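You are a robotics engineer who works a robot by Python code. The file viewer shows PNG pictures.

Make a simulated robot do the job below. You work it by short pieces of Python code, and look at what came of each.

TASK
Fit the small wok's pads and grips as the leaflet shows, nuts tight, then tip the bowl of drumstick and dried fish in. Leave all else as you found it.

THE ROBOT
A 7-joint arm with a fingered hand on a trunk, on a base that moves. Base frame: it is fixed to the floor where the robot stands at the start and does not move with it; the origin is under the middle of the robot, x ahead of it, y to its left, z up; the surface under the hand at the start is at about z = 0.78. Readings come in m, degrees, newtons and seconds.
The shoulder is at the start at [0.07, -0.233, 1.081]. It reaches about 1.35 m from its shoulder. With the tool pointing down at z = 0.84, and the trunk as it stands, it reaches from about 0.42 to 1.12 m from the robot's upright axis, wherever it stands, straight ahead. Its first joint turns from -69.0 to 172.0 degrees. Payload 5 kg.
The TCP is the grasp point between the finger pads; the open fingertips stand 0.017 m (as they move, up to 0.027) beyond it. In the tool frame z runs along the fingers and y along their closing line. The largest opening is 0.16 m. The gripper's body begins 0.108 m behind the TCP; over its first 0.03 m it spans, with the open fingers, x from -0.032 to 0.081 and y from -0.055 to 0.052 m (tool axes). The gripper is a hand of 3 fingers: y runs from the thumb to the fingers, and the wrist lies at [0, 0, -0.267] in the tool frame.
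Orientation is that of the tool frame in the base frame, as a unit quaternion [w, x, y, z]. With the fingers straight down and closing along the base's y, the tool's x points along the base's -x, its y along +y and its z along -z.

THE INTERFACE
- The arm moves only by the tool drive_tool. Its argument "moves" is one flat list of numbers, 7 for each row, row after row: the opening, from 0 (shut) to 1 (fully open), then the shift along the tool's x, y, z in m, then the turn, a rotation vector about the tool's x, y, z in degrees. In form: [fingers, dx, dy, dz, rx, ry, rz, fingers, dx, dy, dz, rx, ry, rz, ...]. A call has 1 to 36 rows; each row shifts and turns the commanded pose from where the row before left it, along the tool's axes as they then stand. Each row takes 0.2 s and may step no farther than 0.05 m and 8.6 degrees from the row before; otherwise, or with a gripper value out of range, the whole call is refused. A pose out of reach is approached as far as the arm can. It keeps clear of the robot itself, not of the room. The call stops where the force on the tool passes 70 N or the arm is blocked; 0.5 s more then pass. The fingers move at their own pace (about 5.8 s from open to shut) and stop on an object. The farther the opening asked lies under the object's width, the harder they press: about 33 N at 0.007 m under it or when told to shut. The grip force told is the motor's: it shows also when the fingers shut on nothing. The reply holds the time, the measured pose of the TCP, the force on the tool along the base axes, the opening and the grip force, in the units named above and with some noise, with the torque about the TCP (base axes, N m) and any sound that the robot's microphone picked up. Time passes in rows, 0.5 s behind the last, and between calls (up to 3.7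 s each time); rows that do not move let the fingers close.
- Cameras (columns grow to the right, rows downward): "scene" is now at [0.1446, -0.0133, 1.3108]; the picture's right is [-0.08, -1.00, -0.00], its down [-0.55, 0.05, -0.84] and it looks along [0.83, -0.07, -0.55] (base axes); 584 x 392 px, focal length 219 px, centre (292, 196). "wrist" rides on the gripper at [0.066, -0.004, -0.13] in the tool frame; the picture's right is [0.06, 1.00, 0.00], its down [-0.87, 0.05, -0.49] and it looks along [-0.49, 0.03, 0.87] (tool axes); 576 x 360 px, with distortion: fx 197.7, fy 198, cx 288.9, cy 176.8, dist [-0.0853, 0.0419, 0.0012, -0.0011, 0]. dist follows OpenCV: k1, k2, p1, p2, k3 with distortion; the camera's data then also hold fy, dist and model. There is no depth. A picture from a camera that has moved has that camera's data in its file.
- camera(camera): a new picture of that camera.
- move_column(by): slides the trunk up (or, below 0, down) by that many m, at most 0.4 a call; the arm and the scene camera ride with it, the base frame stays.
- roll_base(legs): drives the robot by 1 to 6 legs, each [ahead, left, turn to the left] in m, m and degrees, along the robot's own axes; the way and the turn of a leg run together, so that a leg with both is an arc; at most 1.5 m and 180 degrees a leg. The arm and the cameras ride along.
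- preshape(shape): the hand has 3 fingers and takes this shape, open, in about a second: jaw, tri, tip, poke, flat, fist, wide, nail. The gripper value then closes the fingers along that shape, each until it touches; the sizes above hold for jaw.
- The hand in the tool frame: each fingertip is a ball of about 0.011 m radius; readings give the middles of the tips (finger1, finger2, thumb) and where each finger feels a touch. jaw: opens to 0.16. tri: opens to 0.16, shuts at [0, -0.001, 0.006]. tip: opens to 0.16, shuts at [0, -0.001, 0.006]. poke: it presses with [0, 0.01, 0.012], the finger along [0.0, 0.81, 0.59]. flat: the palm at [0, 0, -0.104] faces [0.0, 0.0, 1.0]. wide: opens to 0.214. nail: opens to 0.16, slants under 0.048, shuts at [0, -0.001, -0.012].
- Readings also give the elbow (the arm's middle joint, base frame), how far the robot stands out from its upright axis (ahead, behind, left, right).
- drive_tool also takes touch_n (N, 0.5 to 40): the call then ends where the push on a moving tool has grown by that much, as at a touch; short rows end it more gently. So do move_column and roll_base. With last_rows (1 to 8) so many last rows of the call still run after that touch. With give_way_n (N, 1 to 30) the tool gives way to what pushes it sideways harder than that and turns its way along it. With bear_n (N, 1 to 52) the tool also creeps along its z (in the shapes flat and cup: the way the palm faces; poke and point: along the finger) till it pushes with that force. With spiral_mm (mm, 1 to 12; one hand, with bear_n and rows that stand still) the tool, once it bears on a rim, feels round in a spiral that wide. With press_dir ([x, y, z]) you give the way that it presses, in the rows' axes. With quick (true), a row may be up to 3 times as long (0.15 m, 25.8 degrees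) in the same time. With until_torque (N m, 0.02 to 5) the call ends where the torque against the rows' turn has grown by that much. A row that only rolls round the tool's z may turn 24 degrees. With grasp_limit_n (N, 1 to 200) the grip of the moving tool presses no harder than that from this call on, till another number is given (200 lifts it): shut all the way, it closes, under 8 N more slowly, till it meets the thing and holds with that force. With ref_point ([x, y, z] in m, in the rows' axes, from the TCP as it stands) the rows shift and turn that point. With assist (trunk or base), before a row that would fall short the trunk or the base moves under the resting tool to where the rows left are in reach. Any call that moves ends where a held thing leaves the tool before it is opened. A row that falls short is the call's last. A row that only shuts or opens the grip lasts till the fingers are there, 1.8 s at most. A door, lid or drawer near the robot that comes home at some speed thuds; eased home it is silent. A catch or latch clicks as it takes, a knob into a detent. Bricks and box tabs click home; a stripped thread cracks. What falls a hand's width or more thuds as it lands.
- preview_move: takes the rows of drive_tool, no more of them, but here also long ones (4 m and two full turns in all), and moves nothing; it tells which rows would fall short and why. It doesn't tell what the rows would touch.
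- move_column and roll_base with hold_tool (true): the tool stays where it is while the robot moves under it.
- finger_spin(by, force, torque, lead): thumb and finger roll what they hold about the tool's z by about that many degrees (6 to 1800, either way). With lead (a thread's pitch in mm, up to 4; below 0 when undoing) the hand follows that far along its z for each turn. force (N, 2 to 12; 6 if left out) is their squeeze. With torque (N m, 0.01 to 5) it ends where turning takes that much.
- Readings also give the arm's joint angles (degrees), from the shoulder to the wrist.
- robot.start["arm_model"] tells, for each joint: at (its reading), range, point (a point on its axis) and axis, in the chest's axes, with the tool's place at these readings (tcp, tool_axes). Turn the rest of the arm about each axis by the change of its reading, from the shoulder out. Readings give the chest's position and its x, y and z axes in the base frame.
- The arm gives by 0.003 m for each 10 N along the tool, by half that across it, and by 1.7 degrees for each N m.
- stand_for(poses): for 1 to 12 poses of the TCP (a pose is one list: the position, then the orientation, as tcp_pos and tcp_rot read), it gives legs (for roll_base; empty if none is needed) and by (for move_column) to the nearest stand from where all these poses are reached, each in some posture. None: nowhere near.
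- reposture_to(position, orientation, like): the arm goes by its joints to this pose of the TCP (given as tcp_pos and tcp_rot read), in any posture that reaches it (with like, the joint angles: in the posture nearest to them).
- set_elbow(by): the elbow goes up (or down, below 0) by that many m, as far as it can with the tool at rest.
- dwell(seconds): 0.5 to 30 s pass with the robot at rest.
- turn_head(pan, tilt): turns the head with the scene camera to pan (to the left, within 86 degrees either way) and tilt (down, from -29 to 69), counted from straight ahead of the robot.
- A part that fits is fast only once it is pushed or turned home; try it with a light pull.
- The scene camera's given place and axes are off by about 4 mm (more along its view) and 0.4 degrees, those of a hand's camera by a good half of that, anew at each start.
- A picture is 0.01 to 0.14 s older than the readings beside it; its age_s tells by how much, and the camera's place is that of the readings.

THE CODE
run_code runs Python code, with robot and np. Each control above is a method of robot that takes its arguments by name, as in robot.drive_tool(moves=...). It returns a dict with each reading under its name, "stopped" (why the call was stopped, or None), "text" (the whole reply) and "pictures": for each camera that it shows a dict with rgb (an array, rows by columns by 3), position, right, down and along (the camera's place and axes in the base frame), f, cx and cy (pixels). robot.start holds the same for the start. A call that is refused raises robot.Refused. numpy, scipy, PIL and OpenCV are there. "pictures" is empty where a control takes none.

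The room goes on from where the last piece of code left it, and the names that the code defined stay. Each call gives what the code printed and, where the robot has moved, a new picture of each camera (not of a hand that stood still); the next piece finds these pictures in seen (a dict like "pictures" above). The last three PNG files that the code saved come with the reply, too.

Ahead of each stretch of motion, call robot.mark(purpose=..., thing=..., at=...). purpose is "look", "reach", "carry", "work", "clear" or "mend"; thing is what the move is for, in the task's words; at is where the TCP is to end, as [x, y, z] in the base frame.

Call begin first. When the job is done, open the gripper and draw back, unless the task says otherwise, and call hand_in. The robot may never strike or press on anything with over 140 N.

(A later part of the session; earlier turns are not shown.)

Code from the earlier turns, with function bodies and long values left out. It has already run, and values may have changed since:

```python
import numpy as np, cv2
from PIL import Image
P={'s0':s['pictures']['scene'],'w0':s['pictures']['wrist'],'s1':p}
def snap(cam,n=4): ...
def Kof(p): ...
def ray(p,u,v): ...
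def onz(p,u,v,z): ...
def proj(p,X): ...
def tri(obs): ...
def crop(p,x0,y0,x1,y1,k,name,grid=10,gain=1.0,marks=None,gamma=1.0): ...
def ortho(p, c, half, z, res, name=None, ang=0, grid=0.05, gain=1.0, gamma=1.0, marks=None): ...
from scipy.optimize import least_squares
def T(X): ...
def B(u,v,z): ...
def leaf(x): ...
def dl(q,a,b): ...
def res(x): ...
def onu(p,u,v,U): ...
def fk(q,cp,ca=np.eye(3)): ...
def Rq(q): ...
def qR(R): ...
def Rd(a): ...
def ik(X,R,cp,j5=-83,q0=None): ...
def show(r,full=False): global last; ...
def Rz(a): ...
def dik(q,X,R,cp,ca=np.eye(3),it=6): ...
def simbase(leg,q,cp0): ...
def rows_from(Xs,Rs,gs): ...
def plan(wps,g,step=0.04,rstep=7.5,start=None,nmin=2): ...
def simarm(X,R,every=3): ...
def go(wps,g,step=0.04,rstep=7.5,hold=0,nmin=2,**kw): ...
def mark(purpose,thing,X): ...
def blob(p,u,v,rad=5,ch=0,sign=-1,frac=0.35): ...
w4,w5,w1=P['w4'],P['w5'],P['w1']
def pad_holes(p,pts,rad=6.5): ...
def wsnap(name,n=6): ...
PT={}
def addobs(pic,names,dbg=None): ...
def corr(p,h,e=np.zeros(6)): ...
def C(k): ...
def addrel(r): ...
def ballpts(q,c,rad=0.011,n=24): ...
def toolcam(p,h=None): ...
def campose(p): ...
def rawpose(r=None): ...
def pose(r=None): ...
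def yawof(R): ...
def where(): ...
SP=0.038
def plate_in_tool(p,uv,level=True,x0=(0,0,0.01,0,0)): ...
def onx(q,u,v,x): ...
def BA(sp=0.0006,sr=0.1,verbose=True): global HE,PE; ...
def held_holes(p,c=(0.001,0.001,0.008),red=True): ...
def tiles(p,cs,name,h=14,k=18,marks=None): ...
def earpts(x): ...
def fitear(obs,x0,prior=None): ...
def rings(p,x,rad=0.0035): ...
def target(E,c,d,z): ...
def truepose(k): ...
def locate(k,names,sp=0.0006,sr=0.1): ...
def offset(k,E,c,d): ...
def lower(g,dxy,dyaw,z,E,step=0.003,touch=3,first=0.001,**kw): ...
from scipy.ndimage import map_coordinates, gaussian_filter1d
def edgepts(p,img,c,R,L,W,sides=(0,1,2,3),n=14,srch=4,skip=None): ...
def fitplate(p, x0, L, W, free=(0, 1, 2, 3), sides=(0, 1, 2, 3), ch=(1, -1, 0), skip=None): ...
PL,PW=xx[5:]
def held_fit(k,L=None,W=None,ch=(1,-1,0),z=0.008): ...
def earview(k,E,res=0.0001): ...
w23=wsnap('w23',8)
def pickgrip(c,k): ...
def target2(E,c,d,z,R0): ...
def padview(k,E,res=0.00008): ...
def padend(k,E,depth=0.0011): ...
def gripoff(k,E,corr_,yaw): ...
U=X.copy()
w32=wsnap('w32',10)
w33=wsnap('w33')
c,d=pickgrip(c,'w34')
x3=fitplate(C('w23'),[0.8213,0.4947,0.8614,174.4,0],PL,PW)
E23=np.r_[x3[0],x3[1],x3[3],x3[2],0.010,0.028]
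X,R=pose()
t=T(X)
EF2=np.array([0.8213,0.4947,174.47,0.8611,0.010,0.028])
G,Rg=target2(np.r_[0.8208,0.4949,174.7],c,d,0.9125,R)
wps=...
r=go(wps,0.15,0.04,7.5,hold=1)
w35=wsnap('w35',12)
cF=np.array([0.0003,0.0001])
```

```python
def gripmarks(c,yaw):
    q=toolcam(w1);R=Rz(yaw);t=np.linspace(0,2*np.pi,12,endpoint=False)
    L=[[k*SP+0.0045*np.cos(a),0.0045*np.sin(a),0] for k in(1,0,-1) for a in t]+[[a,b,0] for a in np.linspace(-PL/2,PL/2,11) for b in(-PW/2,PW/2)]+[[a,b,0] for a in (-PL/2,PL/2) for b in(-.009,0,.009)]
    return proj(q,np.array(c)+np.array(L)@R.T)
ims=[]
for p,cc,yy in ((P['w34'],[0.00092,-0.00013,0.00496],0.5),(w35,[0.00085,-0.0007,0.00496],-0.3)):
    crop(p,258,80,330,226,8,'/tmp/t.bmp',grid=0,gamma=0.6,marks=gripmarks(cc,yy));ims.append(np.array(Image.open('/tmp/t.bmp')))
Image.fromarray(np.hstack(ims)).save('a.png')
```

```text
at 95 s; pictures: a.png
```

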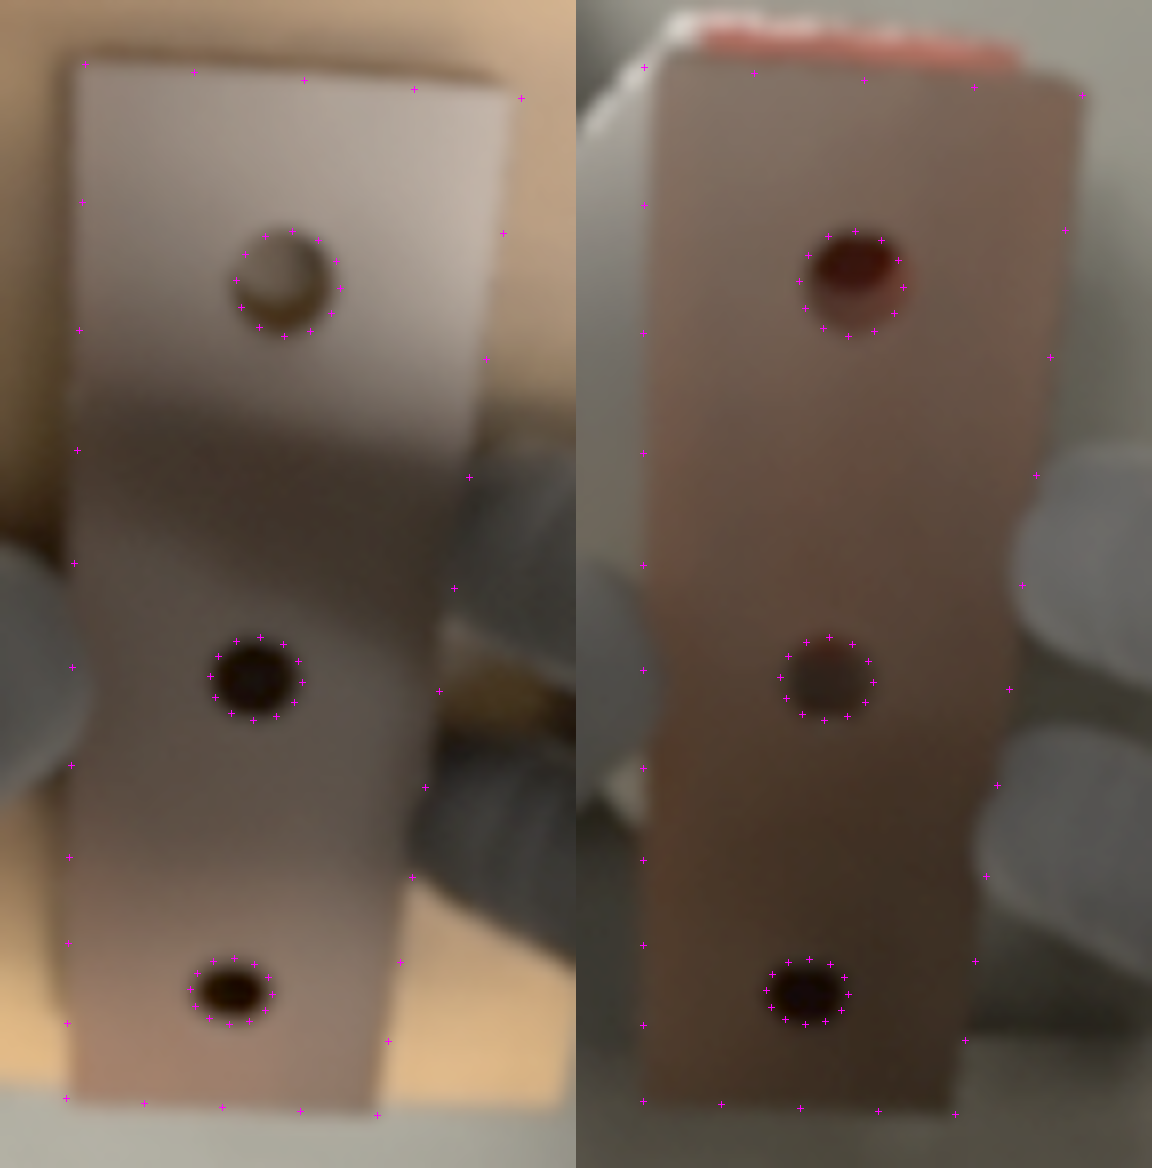

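```python
c=np.array([0.00095,-0.00062,0.00496]); d=Rz(0.05)@np.array([1,0,0.005])
def gripoff2(k,E,corr_,yaw):
    e,ya=offset(k,E,c,d); pe=padend(k,E); o=e[:2]+pe+corr_; ya+=yaw-E[2]; print(k,'offset mm',(o*1e3).round(2),'yaw %.2f'%ya); return o,ya
o,ya=gripoff2('w35',EF2,cF,174.7)
X,R=pose(); X1=X+Rd(EF2[2])@np.array([o[0],o[1],0]); X1[2]=0.911
r=go([(X1,Rz(ya)@R)],0.15,0.01,nmin=2,hold=2); where()
w36=wsnap('w36',12); o,ya=gripoff2('w36',EF2,cF,174.7)
Image.fromarray(np.hstack([padview('w23',E23),padview('w36',EF2)])).save('a.png')
```

```text
stud foot from held middle, mm [ 1.34 -0.26 49.79] yaw to add -0.85
   pad end dx -0.70 dy -0.10 width 35.30
w35 offset mm [ 0.94 -0.26] yaw -0.62
t 96.4 stop None | uvz [0.8222 0.4977 0.9105] yaw 174.4 z-axis [ 0.001  0.004 -1.   ] | F [-0.9 -0.3 -0.3] M [ 0.01 -0.02 -0.01] w 0.0317 gf 13.7
   q [107.7, 0.2, -117.3, 66.3, -71.6, 26.7, 82.0] elbow [0.59 0.14 1.36] chest z 1.2109
    mean force: [-0.28, 0.15, -0.07]
    fingertips: [[0.0151, 0.0257, 0.0055], [-0.0151, 0.0248, 0.0054], [0.0006, -0.0286, 0.0055]]
    touch: [[0.0153, 0.0168, 0.0063], [-0.0144, 0.0168, 0.0065], [0.0005, -0.0189, 0.005]]
    joints allow a turn about the tool's z of: [90.0, -270.0]
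    stops so far: 1
   cam-tcp [0.8214 0.4959 0.9107] yaw 174.20 z [-0.0018  0.0021 -1.    ]
   stud foot from held middle, mm [-1.02 -0.57 44.62] yaw to add 0.32
   pad end dx 1.35 dy -1.12 width 35.25
w36 offset mm [ 0.63 -1.59] yaw 0.55
at 96 s; pictures: scene, wrist, a.png
```

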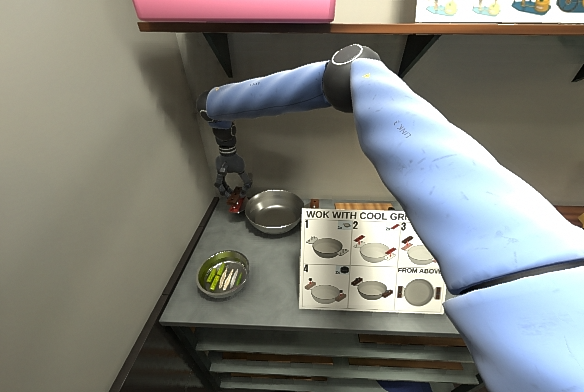

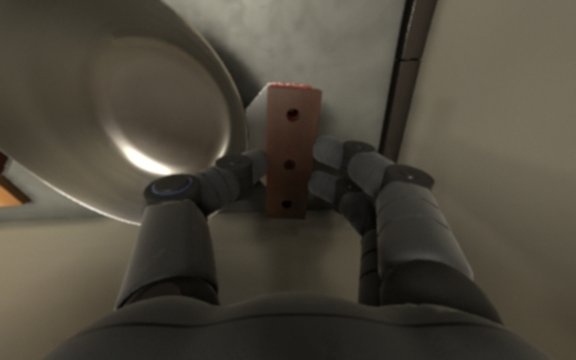

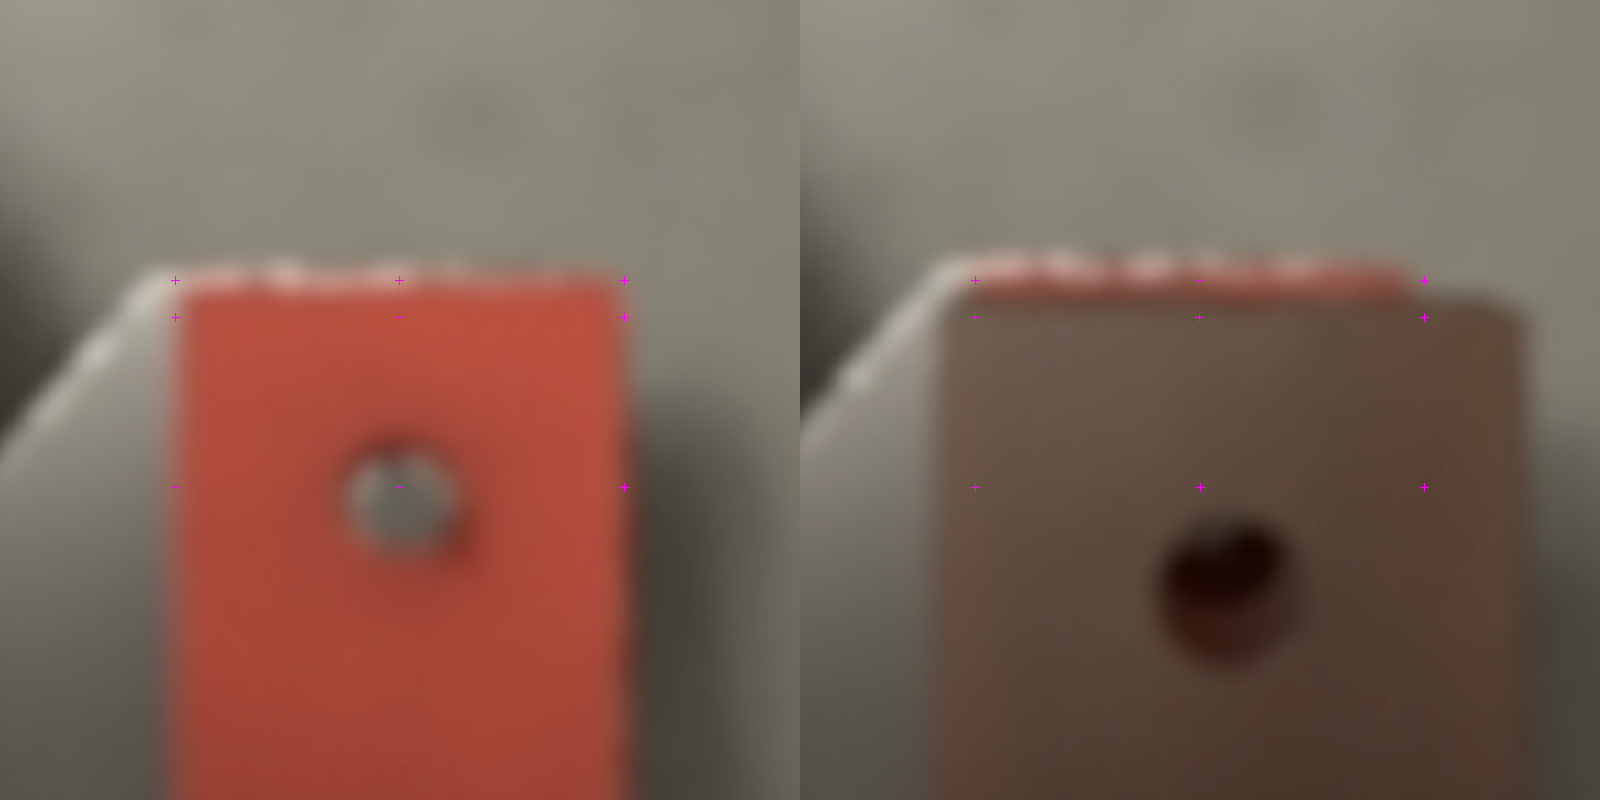

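```python
r=robot.drive_tool(moves=[0.15,float(o[0])*0.7,float(o[1]),0.0003,0,0,-0.45]+[0.15,0,0,0,0,0,0]*2); show(r); where()
w37=wsnap('w37',12); o,ya=gripoff2('w37',EF2,cF,174.7)
if np.linalg.norm(o)<0.0008:
    r=lower(0.15,o*0.7,ya*0.5,0.877,EF2,touch=5,first=0.0003,step=0.0022)
    w38=wsnap('w38',8); crop(w38,200,70,400,240,7,'a.png',grid=10,gamma=0.7)
```

```text
t 97.1 stop None | uvz [0.8229 0.4953 0.9105] yaw 174.8 z-axis [-0.002  0.006 -1.   ] | F [-0.7 -0.7 -0.1] M [-0.01 -0.01 -0.02] w 0.0317 gf 13.9
   q [107.8, 0.4, -117.3, 66.6, -71.5, 26.7, 81.7] elbow [0.59 0.13 1.37] chest z 1.2109
    mean force: [-0.24, -0.08, -0.39]
    fingertips: [[0.0151, 0.0257, 0.0055], [-0.0151, 0.0248, 0.0054], [0.0006, -0.0286, 0.0055]]
    touch: [[0.0147, 0.0167, 0.0058], [-0.0151, 0.0167, 0.0064], [0.001, -0.0187, 0.0053]]
    joints allow a turn about the tool's z of: [90.0, -270.0]
    stops so far: 1
   cam-tcp [0.8218 0.494  0.9107] yaw 174.80 z [-0.0028  0.0043 -1.    ]
   stud foot from held middle, mm [-0.38  1.25 44.65] yaw to add -0.28
   pad end dx 0.45 dy -1.25 width 35.70
w37 offset mm [0.37 0.1 ] yaw -0.05
t 98.8 stop stopped in row 6: the force on the tool changed by as much as was asked; the commanded pose now lies on the row's line, as far along as the tool got | uvz [0.8204 0.4951 0.9082] yaw 174.8 z-axis [-0.002  0.006 -1.   ] | F [0.2 0.3 1.8] M [ 0.01 -0.    0.  ] w 0.0317 gf 14.2
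   q [107.5, 0.5, -117.1, 66.8, -71.5, 26.4, 81.8] elbow [0.59 0.13 1.37] chest z 1.2109
    fingertips: [[0.0144, 0.025, 0.0063], [-0.0151, 0.0248, 0.0054], [0.0006, -0.0286, 0.0055]]
    touch: [[0.015, 0.0174, 0.0054], [-0.0147, 0.0167, 0.0062], [-0.0007, -0.0182, 0.0049]]
    joints allow a turn about the tool's z of: [90.0, -270.0]
    stops so far: 1
    stopped in row 6: the force on the tool changed by as much as was asked; the commanded pose now lies on the row's line, as far along as the tool got
   cam-tcp [0.8205 0.4943 0.9078] yaw 174.76 z [-0.0032  0.0042 -1.    ]
at 99 s; pictures: scene, wrist, a.png
```

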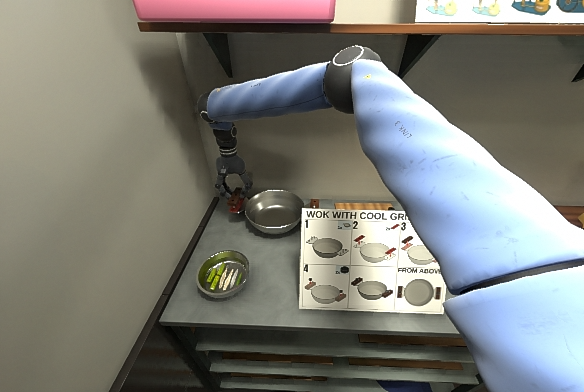

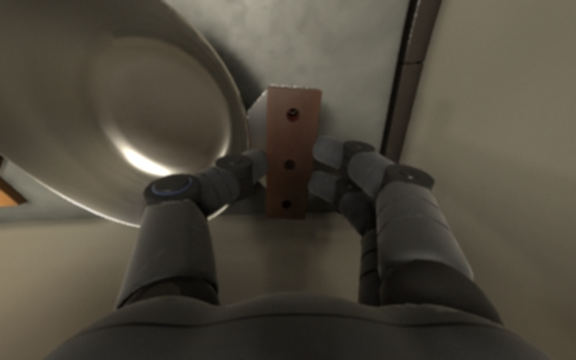

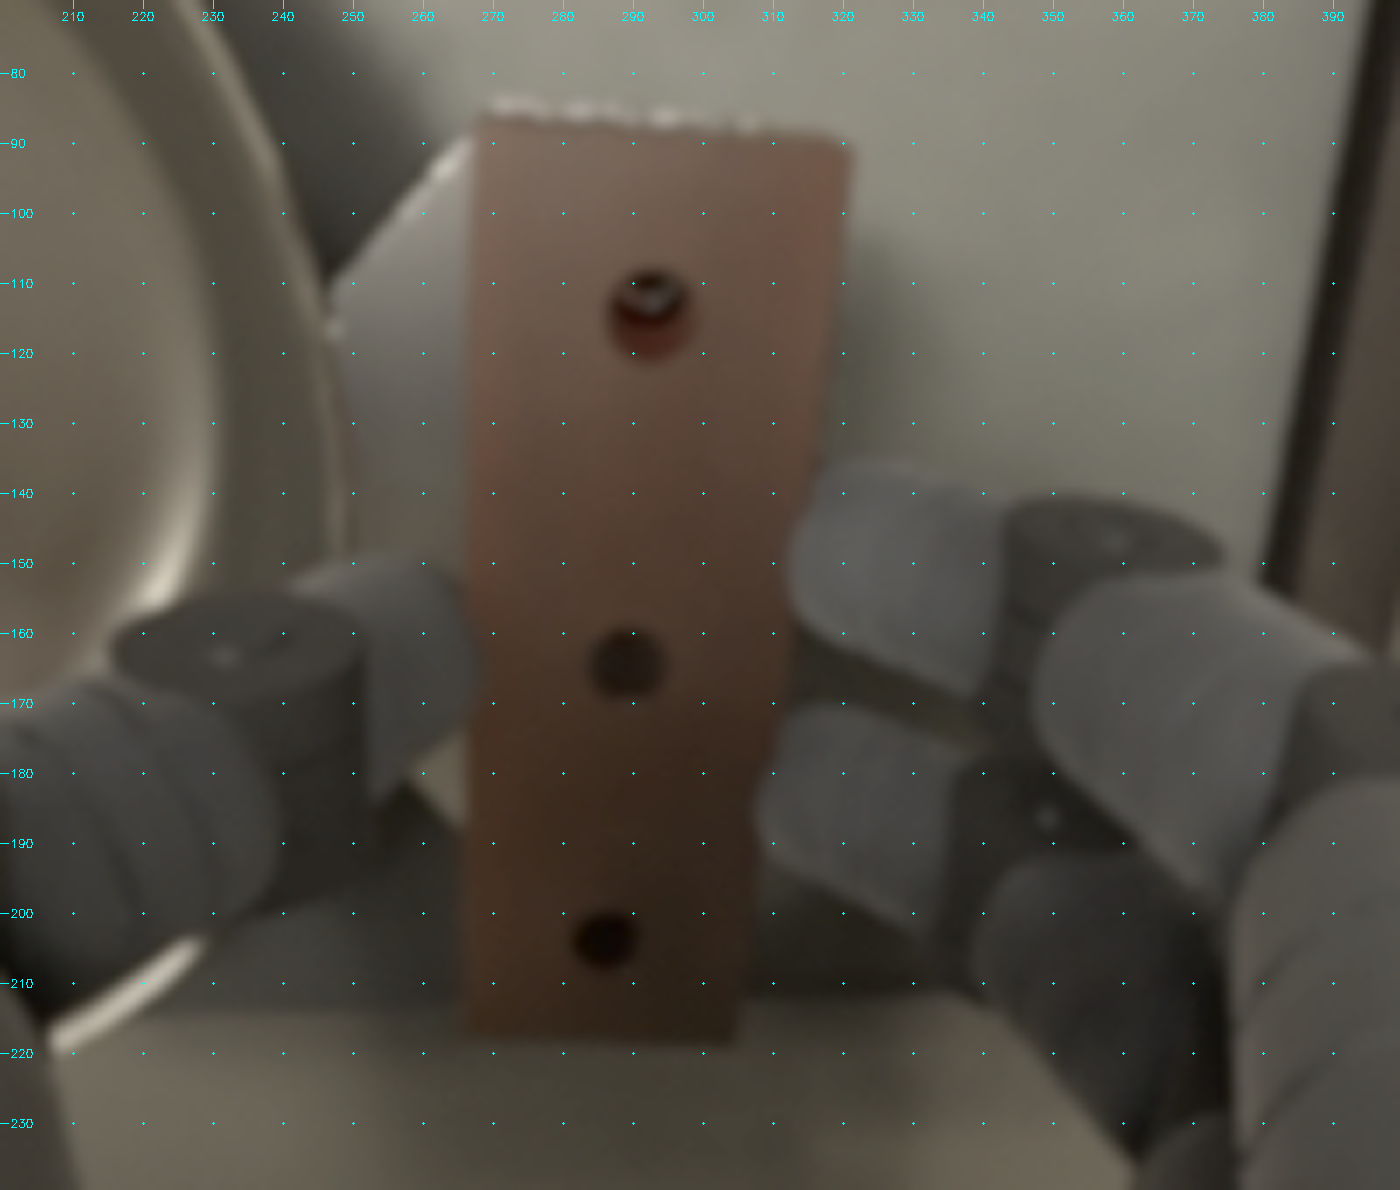

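```python
o,ya=gripoff2('w38',EF2,cF,174.7)
def shift(p,q,box):
    x0,y0,x1_,y1=box;a=cv2.GaussianBlur(np.log(p['rgb'].astype(np.float32).sum(2)+30),(0,0),1);b=cv2.GaussianBlur(np.log(q['rgb'].astype(np.float32).sum(2)+30),(0,0),1)
    Y,X=np.mgrid[y0:y1,x0:x1_]
    f=least_squares(lambda s:(map_coordinates(b,[Y+s[1],X+s[0]],order=1)-a[Y,X]+s[2]).ravel(),[0.1,0.1,0.01],diff_step=None,jac='3-point',x_scale=1);return f.x
print(shift(w37,w38,(238,88,263,125)))
Image.fromarray(np.hstack([padview('w37',EF2),padview('w38',EF2)])).save('a.png')
```

```text
stud foot from held middle, mm [-1.7   1.11 41.73] yaw to add -0.24
   pad end dx -0.85 dy -0.12 width 45.85
w38 offset mm [-2.25  1.08] yaw -0.01
[-0.4596  1.8808  0.0538]
at 99 s; pictures: a.png
```

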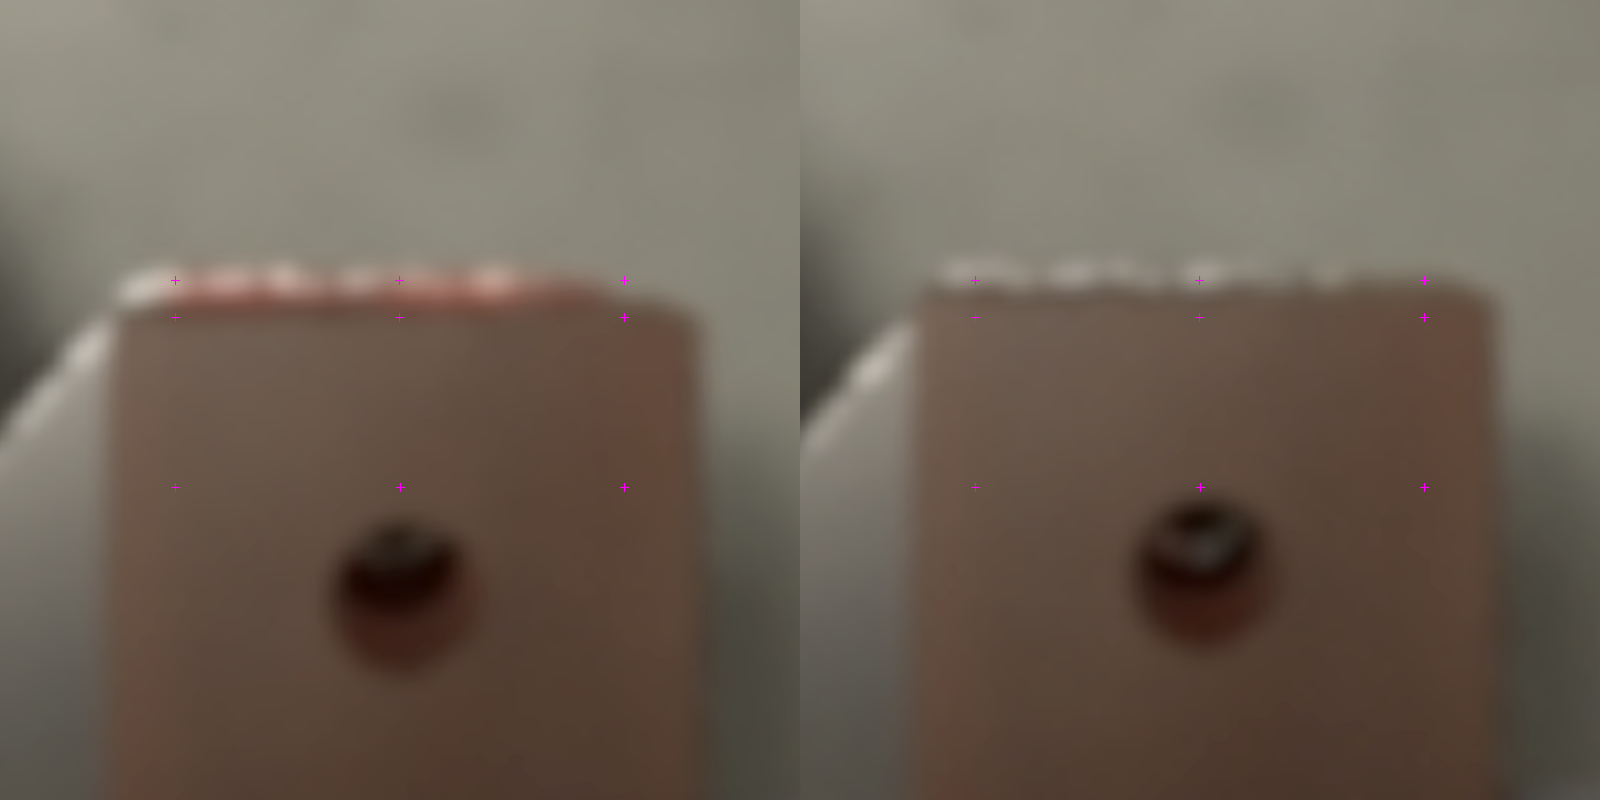

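```python
r=robot.drive_tool(moves=[0.15,-0.0004,0,0,0,0,0]*4+[0.15,0,0,0,0,0,0]*2,bear_n=1.5); show(r); where()
w39=wsnap('w39',8); crop(w39,200,70,400,240,6,'a.png',grid=10,gamma=0.7)
```

```text
t 100.1 stop None | uvz [0.821  0.4958 0.9091] yaw 174.8 z-axis [-0.003  0.003 -1.   ] | F [ 0.4 -0.2  0.1] M [ 0.01 -0.01  0.02] w 0.0317 gf 14.0
   q [107.5, 0.5, -117.1, 66.7, -71.5, 26.4, 81.7] elbow [0.59 0.13 1.37] chest z 1.2109
    mean force: [0.31, -0.57, 0.14]
    fingertips: [[0.0144, 0.025, 0.0063], [-0.0151, 0.0248, 0.0054], [0.0006, -0.0286, 0.0055]]
    touch: [[0.0154, 0.0175, 0.0063], [-0.0152, 0.0172, 0.006], [-0.0006, -0.0183, 0.0056]]
    joints allow a turn about the tool's z of: [90.0, -270.0]
    stops so far: 1
   cam-tcp [0.8216 0.494  0.9063] yaw 174.78 z [-0.0033  0.0037 -1.    ]
at 100 s; pictures: scene, wrist, a.png
```

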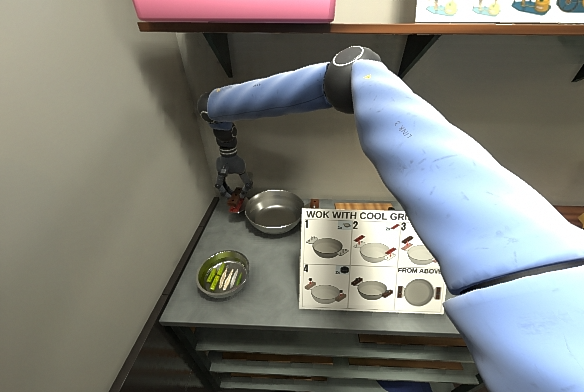

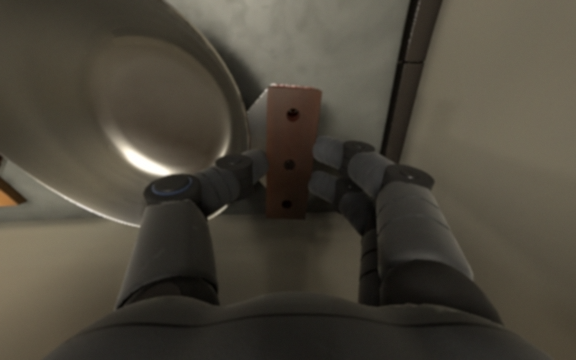

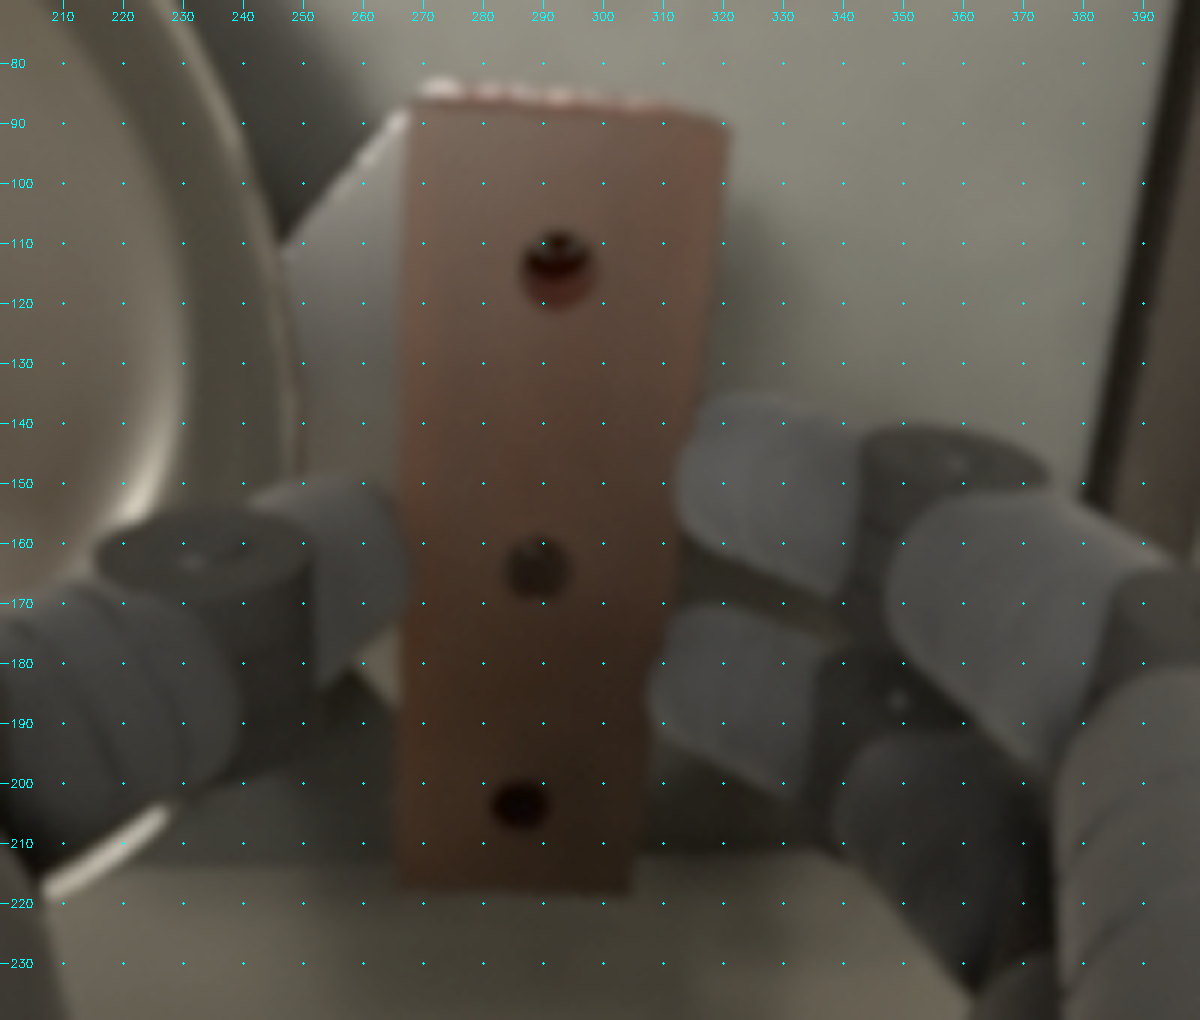

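```python
r=lower(0.15,(-0.0001,-0.0002),0,0.877,EF2,touch=5,first=0.0008,step=0.0022)
w40=wsnap('w40',8); crop(w40,200,70,400,240,6,'a.png',grid=10,gamma=0.7)
```

```text
t 103.2 stop stopped in row 13: the force on the tool changed by as much as was asked; the commanded pose now lies on the row's line, as far along as the tool got | uvz [0.8218 0.495  0.8879] yaw 174.8 z-axis [-0.002  0.006 -1.   ] | F [-0.5  0.5 -0.7] M [-0.01  0.01 -0.03] w 0.0317 gf 13.9
   q [106.1, 0.5, -117.2, 66.5, -70.9, 25.2, 81.8] elbow [0.59 0.13 1.35] chest z 1.2108
    fingertips: [[0.0152, 0.0254, 0.0054], [-0.0151, 0.0248, 0.0054], [0.0006, -0.0286, 0.0055]]
    touch: [[0.0149, 0.0171, 0.006], [-0.0148, 0.0166, 0.0059], [0.0, -0.0192, 0.0052]]
    joints allow a turn about the tool's z of: [90.0, -270.0]
    stops so far: 1
    stopped in row 13: the force on the tool changed by as much as was asked; the commanded pose now lies on the row's line, as far along as the tool got
   cam-tcp [0.8228 0.4955 0.8878] yaw 174.87 z [-0.0035  0.0058 -1.    ]
at 103 s; pictures: scene, wrist, a.png
```

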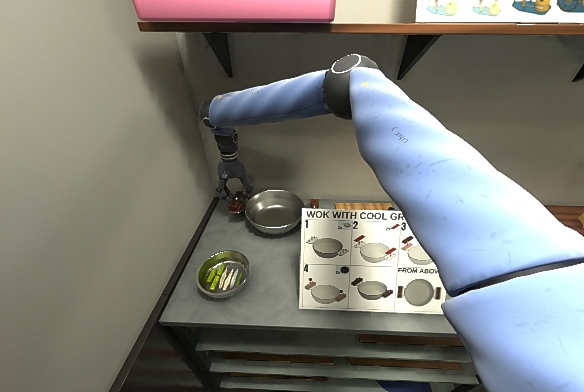

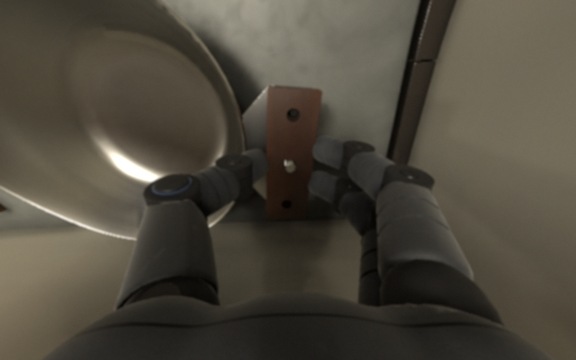

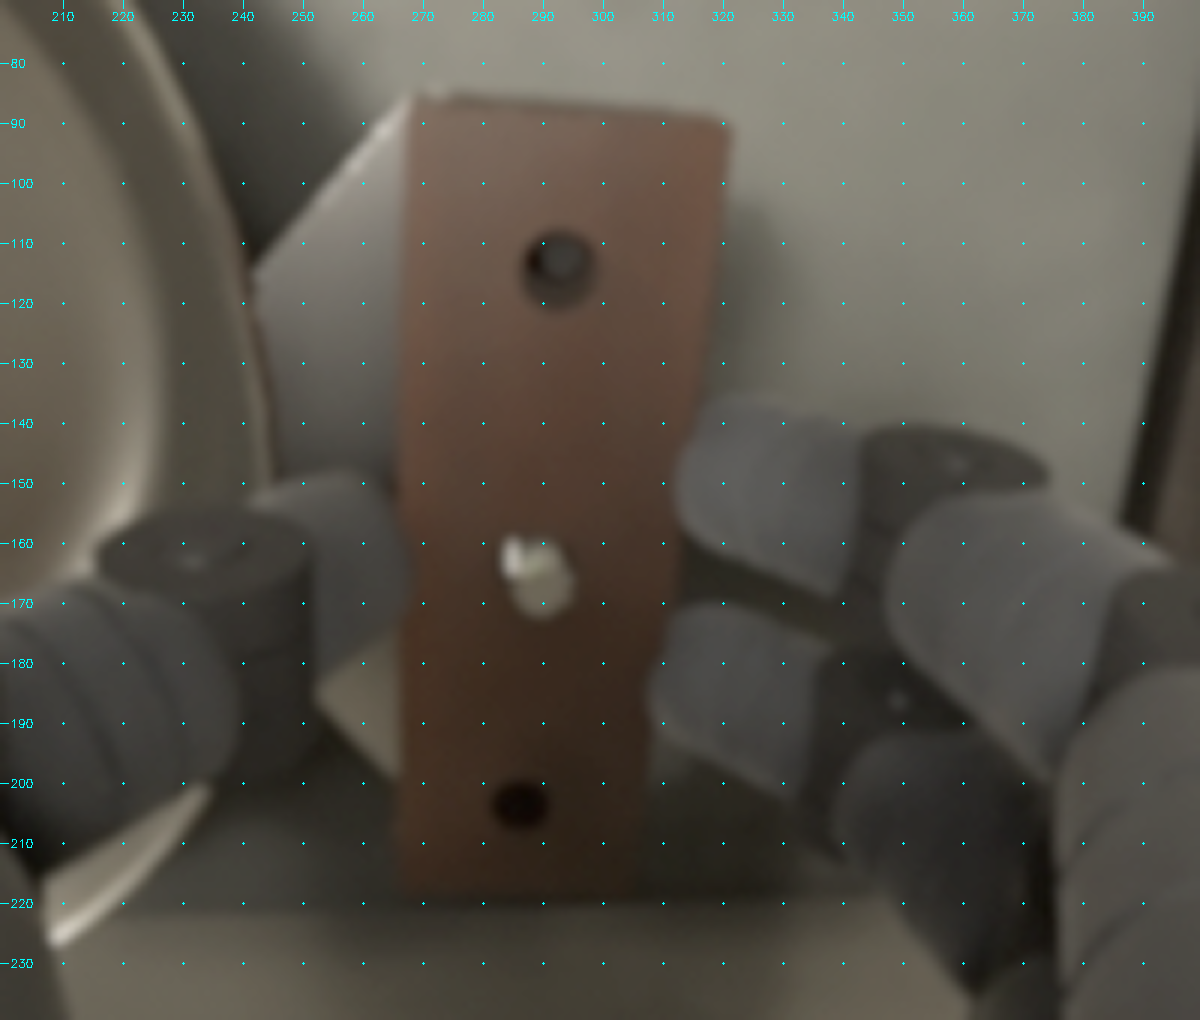

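```python
r=lower(0.15,(0.0001,0.0001),-0.35,0.877,EF2,touch=5,first=0.0003,step=0.0018)
w41=wsnap('w41',8); crop(w41,200,70,400,240,6,'a.png',grid=10,gamma=0.7)
```

```text
t 105.4 stop stopped in row 8: the force on the tool changed by as much as was asked; the commanded pose now lies on the row's line, as far along as the tool got | uvz [0.8209 0.4945 0.8805] yaw 174.8 z-axis [-0.002  0.006 -1.   ] | F [-0.6  0.   1.1] M [0.01 0.02 0.02] w 0.0316 gf 14.1
   q [105.6, 0.5, -117.2, 66.4, -70.7, 24.7, 81.8] elbow [0.59 0.13 1.35] chest z 1.2109
    fingertips: [[0.0152, 0.0254, 0.0054], [-0.0151, 0.0248, 0.0054], [0.0006, -0.0286, 0.0055]]
    touch: [[0.0156, 0.0169, 0.0067], [-0.0146, 0.0164, 0.0063], [-0.0002, -0.0189, 0.0046]]
    joints allow a turn about the tool's z of: [90.0, -270.0]
    stops so far: 1
    stopped in row 8: the force on the tool changed by as much as was asked; the commanded pose now lies on the row's line, as far along as the tool got
   cam-tcp [0.8224 0.494  0.8801] yaw 174.86 z [-0.0028  0.0042 -1.    ]
at 105 s; pictures: scene, wrist, a.png
```

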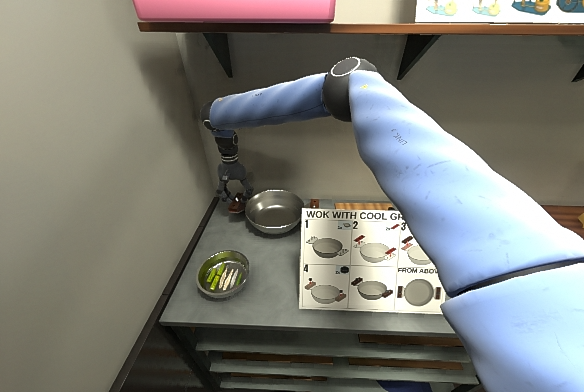

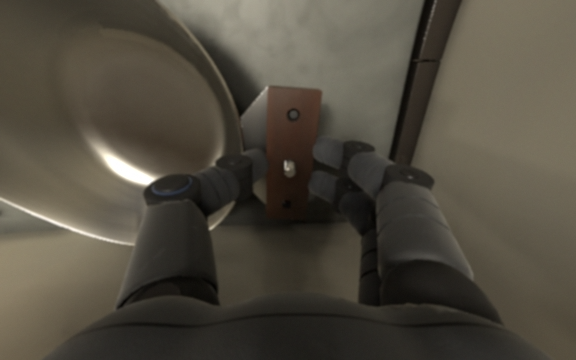

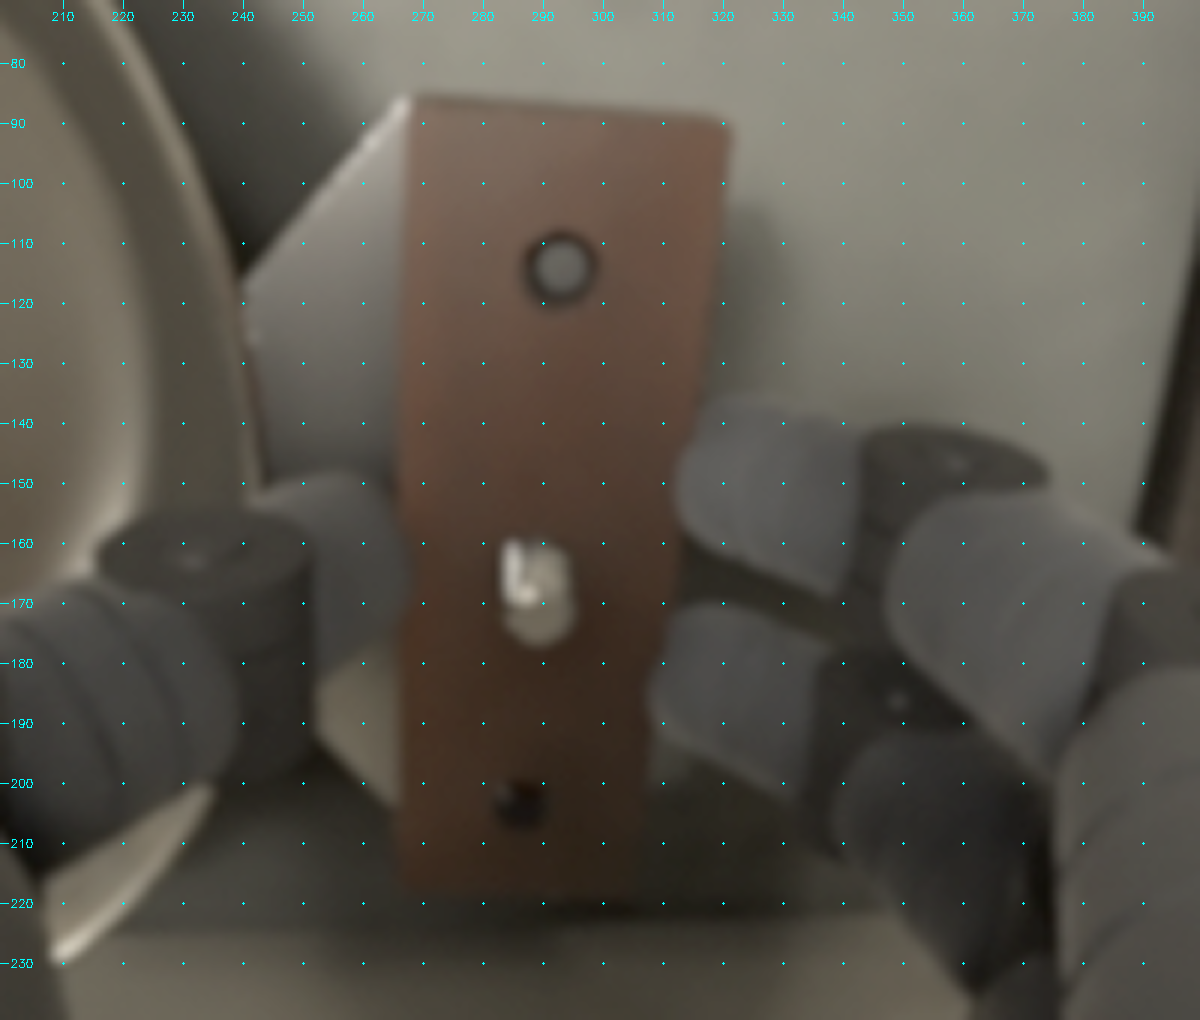

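```python
for k,a in (('w33',(146.5,163)),('w34',(129,173)),('w32',(170,156))):
    o=blob(P[k],*a,rad=6); print(k,o[1:],T(onz(C(k),*o[1:],0.808)))
X,R=pose(); U=X.copy();U[2]=0.914
mark('clear','second grip',U)
r=robot.drive_tool(moves=[0.28,0,0,-0.0003,0,0,0]*2+[0.28,0,0,-0.005,0,0,0, 0.28,0,0,-0.012,0,0,0, 0.28,0,0,-0.012,0,0,0,0.28,0,0,-0.005,0,0,0]); show(r); where()
w42=wsnap('w42',10); crop(w42,220,60,380,220,6,'a.png',grid=10,gamma=0.8)
R=Rd(174.7); G=PT['n1']-0.003*R[:,1]; G[2]=0.832
mark('reach','first nut',[G[0],G[1],0.811])
r=go([(B(0.82,0.33,0.922),R),(B(0.82,0.12,0.92),R),(G+B(0,0.012,0.04),R),(G,R)],0.24,0.04,8,hold=2); where()
w43=wsnap('w43',10); crop(w43,230,110,350,210,10,'b.png',grid=10,gamma=0.6)
```

```text
w33 (np.float64(145.32285336975698), np.float64(164.3889562282948)) [0.8198 0.0062 0.808 ]
w34 (np.float64(128.08829293811496), np.float64(172.60117578046206)) [0.8184 0.0042 0.808 ]
w32 (np.float64(169.49744021571232), np.float64(158.64222850777887)) [0.8216 0.0044 0.808 ]
t 107.8 stop None | uvz [0.8207 0.4942 0.9164] yaw 174.9 z-axis [-0.     0.006 -1.   ] | F [-0.5 -0.5  0.5] M [ 0.01 -0.02  0.  ] w 0.0446 gf 0.0
   q [107.6, 0.8, -116.1, 66.6, -72.6, 26.0, 81.1] elbow [0.59 0.13 1.36] chest z 1.2109
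    fingertips: [[0.0144, 0.0338, 0.0075], [-0.0155, 0.0335, 0.0057], [0.0, -0.0348, 0.0048]]
    joints allow a turn about the tool's z of: [90.0, -270.0]
    stops so far: 1
   cam-tcp [0.82   0.4937 0.9143] yaw 174.79 z [-0.0029  0.0042 -1.    ]
t 111.9 stop None | uvz [0.8212 0.0061 0.8332] yaw 174.4 z-axis [ 0.  0. -1.] | F [ 0.5 -0.1 -0.2] M [ 0.01 -0.01 -0.03] w 0.0389 gf 0.0
   q [111.0, 43.2, -126.4, 93.8, -67.4, 13.4, 64.2] elbow [ 0.53 -0.27  1.35] chest z 1.2133
    mean force: [-0.15, 0.27, -0.2]
    fingertips: [[0.0152, 0.0291, 0.0054], [-0.0151, 0.0292, 0.0058], [-0.0004, -0.0317, 0.0053]]
    joints allow a turn about the tool's z of: [110.0, -240.0]
    stops so far: 1
   cam-tcp [0.8206 0.005  0.8322] yaw 174.41 z [-0.0036  0.0019 -1.    ]
at 112 s; pictures: scene, wrist, a.png, b.png
```

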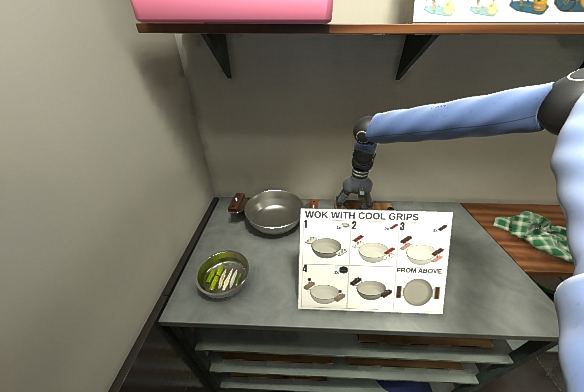

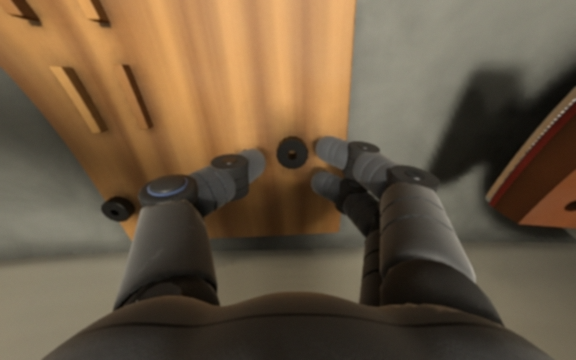

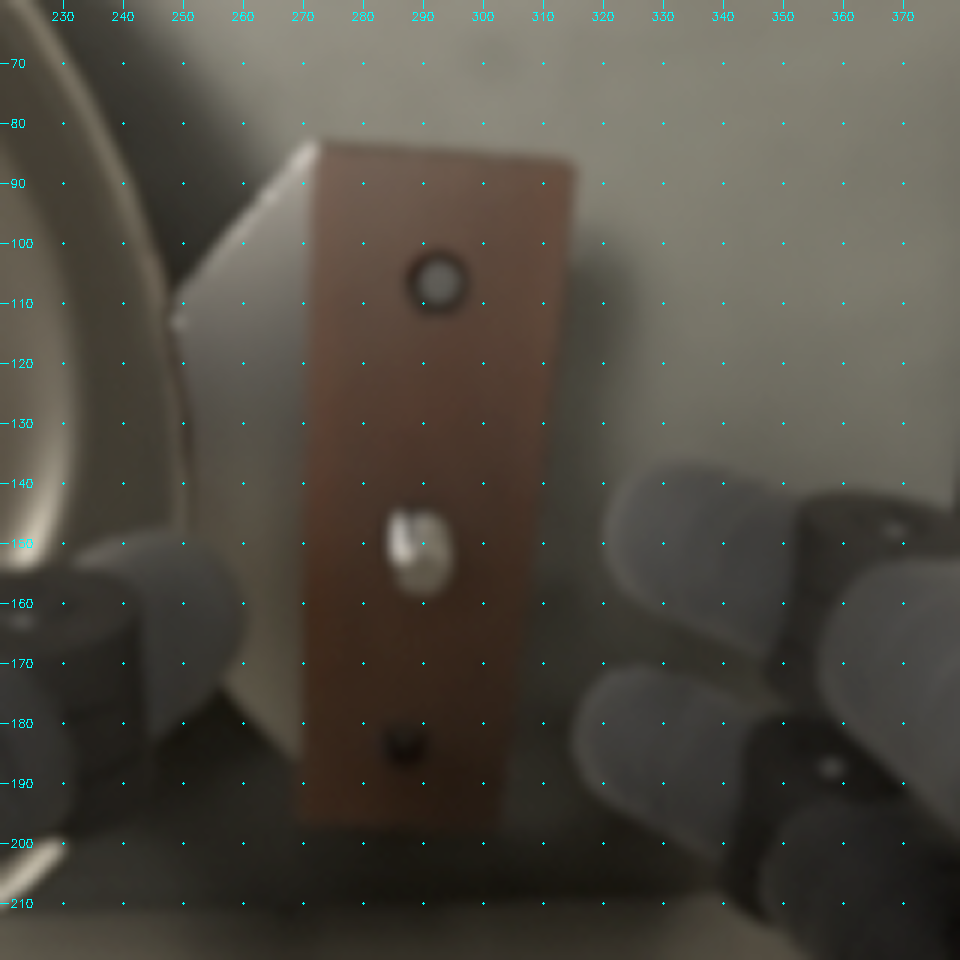

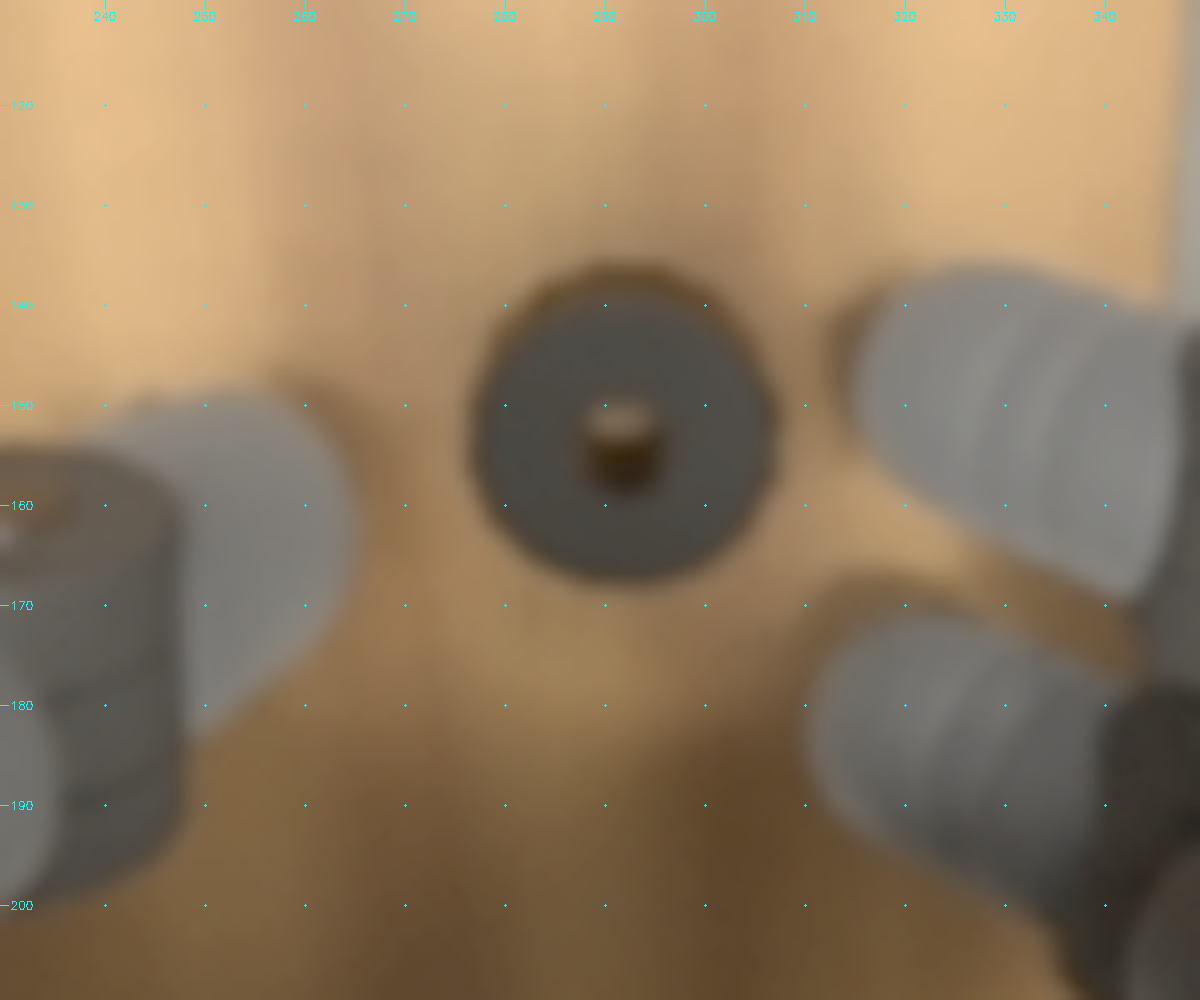

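```python
def ontz(u,v,z):
    q=toolcam(w1);d=ray(q,u,v);return q['position']+d*(z-q['position'][2])/d[2]
X,R=pose(); cn=ontz(292,154.2,X[2]-0.8058); print(cn)
dz=float(X[2]-0.8108)
r=robot.drive_tool(moves=[0.24,float(cn[0]),float(cn[1]-0.002),dz/5,0,0,0]+[0.24,0,0,dz/5,0,0,0]*4,touch_n=4); show(r); where()
r=robot.drive_tool(moves=[0.06,0,0,0,0,0,0]*2,grasp_limit_n=10); show(r); where()
w44=wsnap('w44',10); crop(w44,230,110,350,210,10,'b.png',grid=10,gamma=0.6)
```

```text
[0.0005 0.0021 0.0264]
t 113.4 stop None | uvz [0.8222 0.0062 0.8118] yaw 174.4 z-axis [ 0.  0. -1.] | F [0.  0.6 0.7] M [0.   0.01 0.04] w 0.0389 gf 0.0
   q [109.9, 42.8, -127.5, 93.5, -65.6, 12.8, 64.4] elbow [ 0.53 -0.27  1.34] chest z 1.2125
    fingertips: [[0.0152, 0.0291, 0.0054], [-0.0151, 0.0292, 0.0058], [-0.0004, -0.0317, 0.0053]]
    joints allow a turn about the tool's z of: [110.0, -240.0]
    stops so far: 1
   cam-tcp [0.8237 0.0053 0.8122] yaw 174.41 z [-0.0035  0.0004 -1.    ]
t 114.9 stop None | uvz [0.8223 0.0065 0.8119] yaw 174.4 z-axis [ 0.002  0.001 -1.   ] | F [-0.7 -0.5 -0.2] M [0.02 0.01 0.06] w 0.0202 gf 6.8
   q [109.9, 42.7, -127.5, 93.4, -65.6, 12.8, 64.5] elbow [ 0.53 -0.27  1.34] chest z 1.2125
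    mean force: [-0.05, 0.13, 0.23]
    fingertips: [[0.0156, 0.0197, 0.006], [-0.0145, 0.0193, 0.0056], [0.0, -0.021, 0.0036]]
    touch: [[0.0107, 0.0132, 0.006], [-0.0089, 0.0119, 0.0059], [-0.0019, -0.0107, 0.0049]]
    joints allow a turn about the tool's z of: [110.0, -240.0]
    stops so far: 1
   cam-tcp [0.8239 0.0056 0.8122] yaw 174.41 z [-0.0033  0.0008 -1.    ]
at 115 s; pictures: scene, wrist, b.png
```

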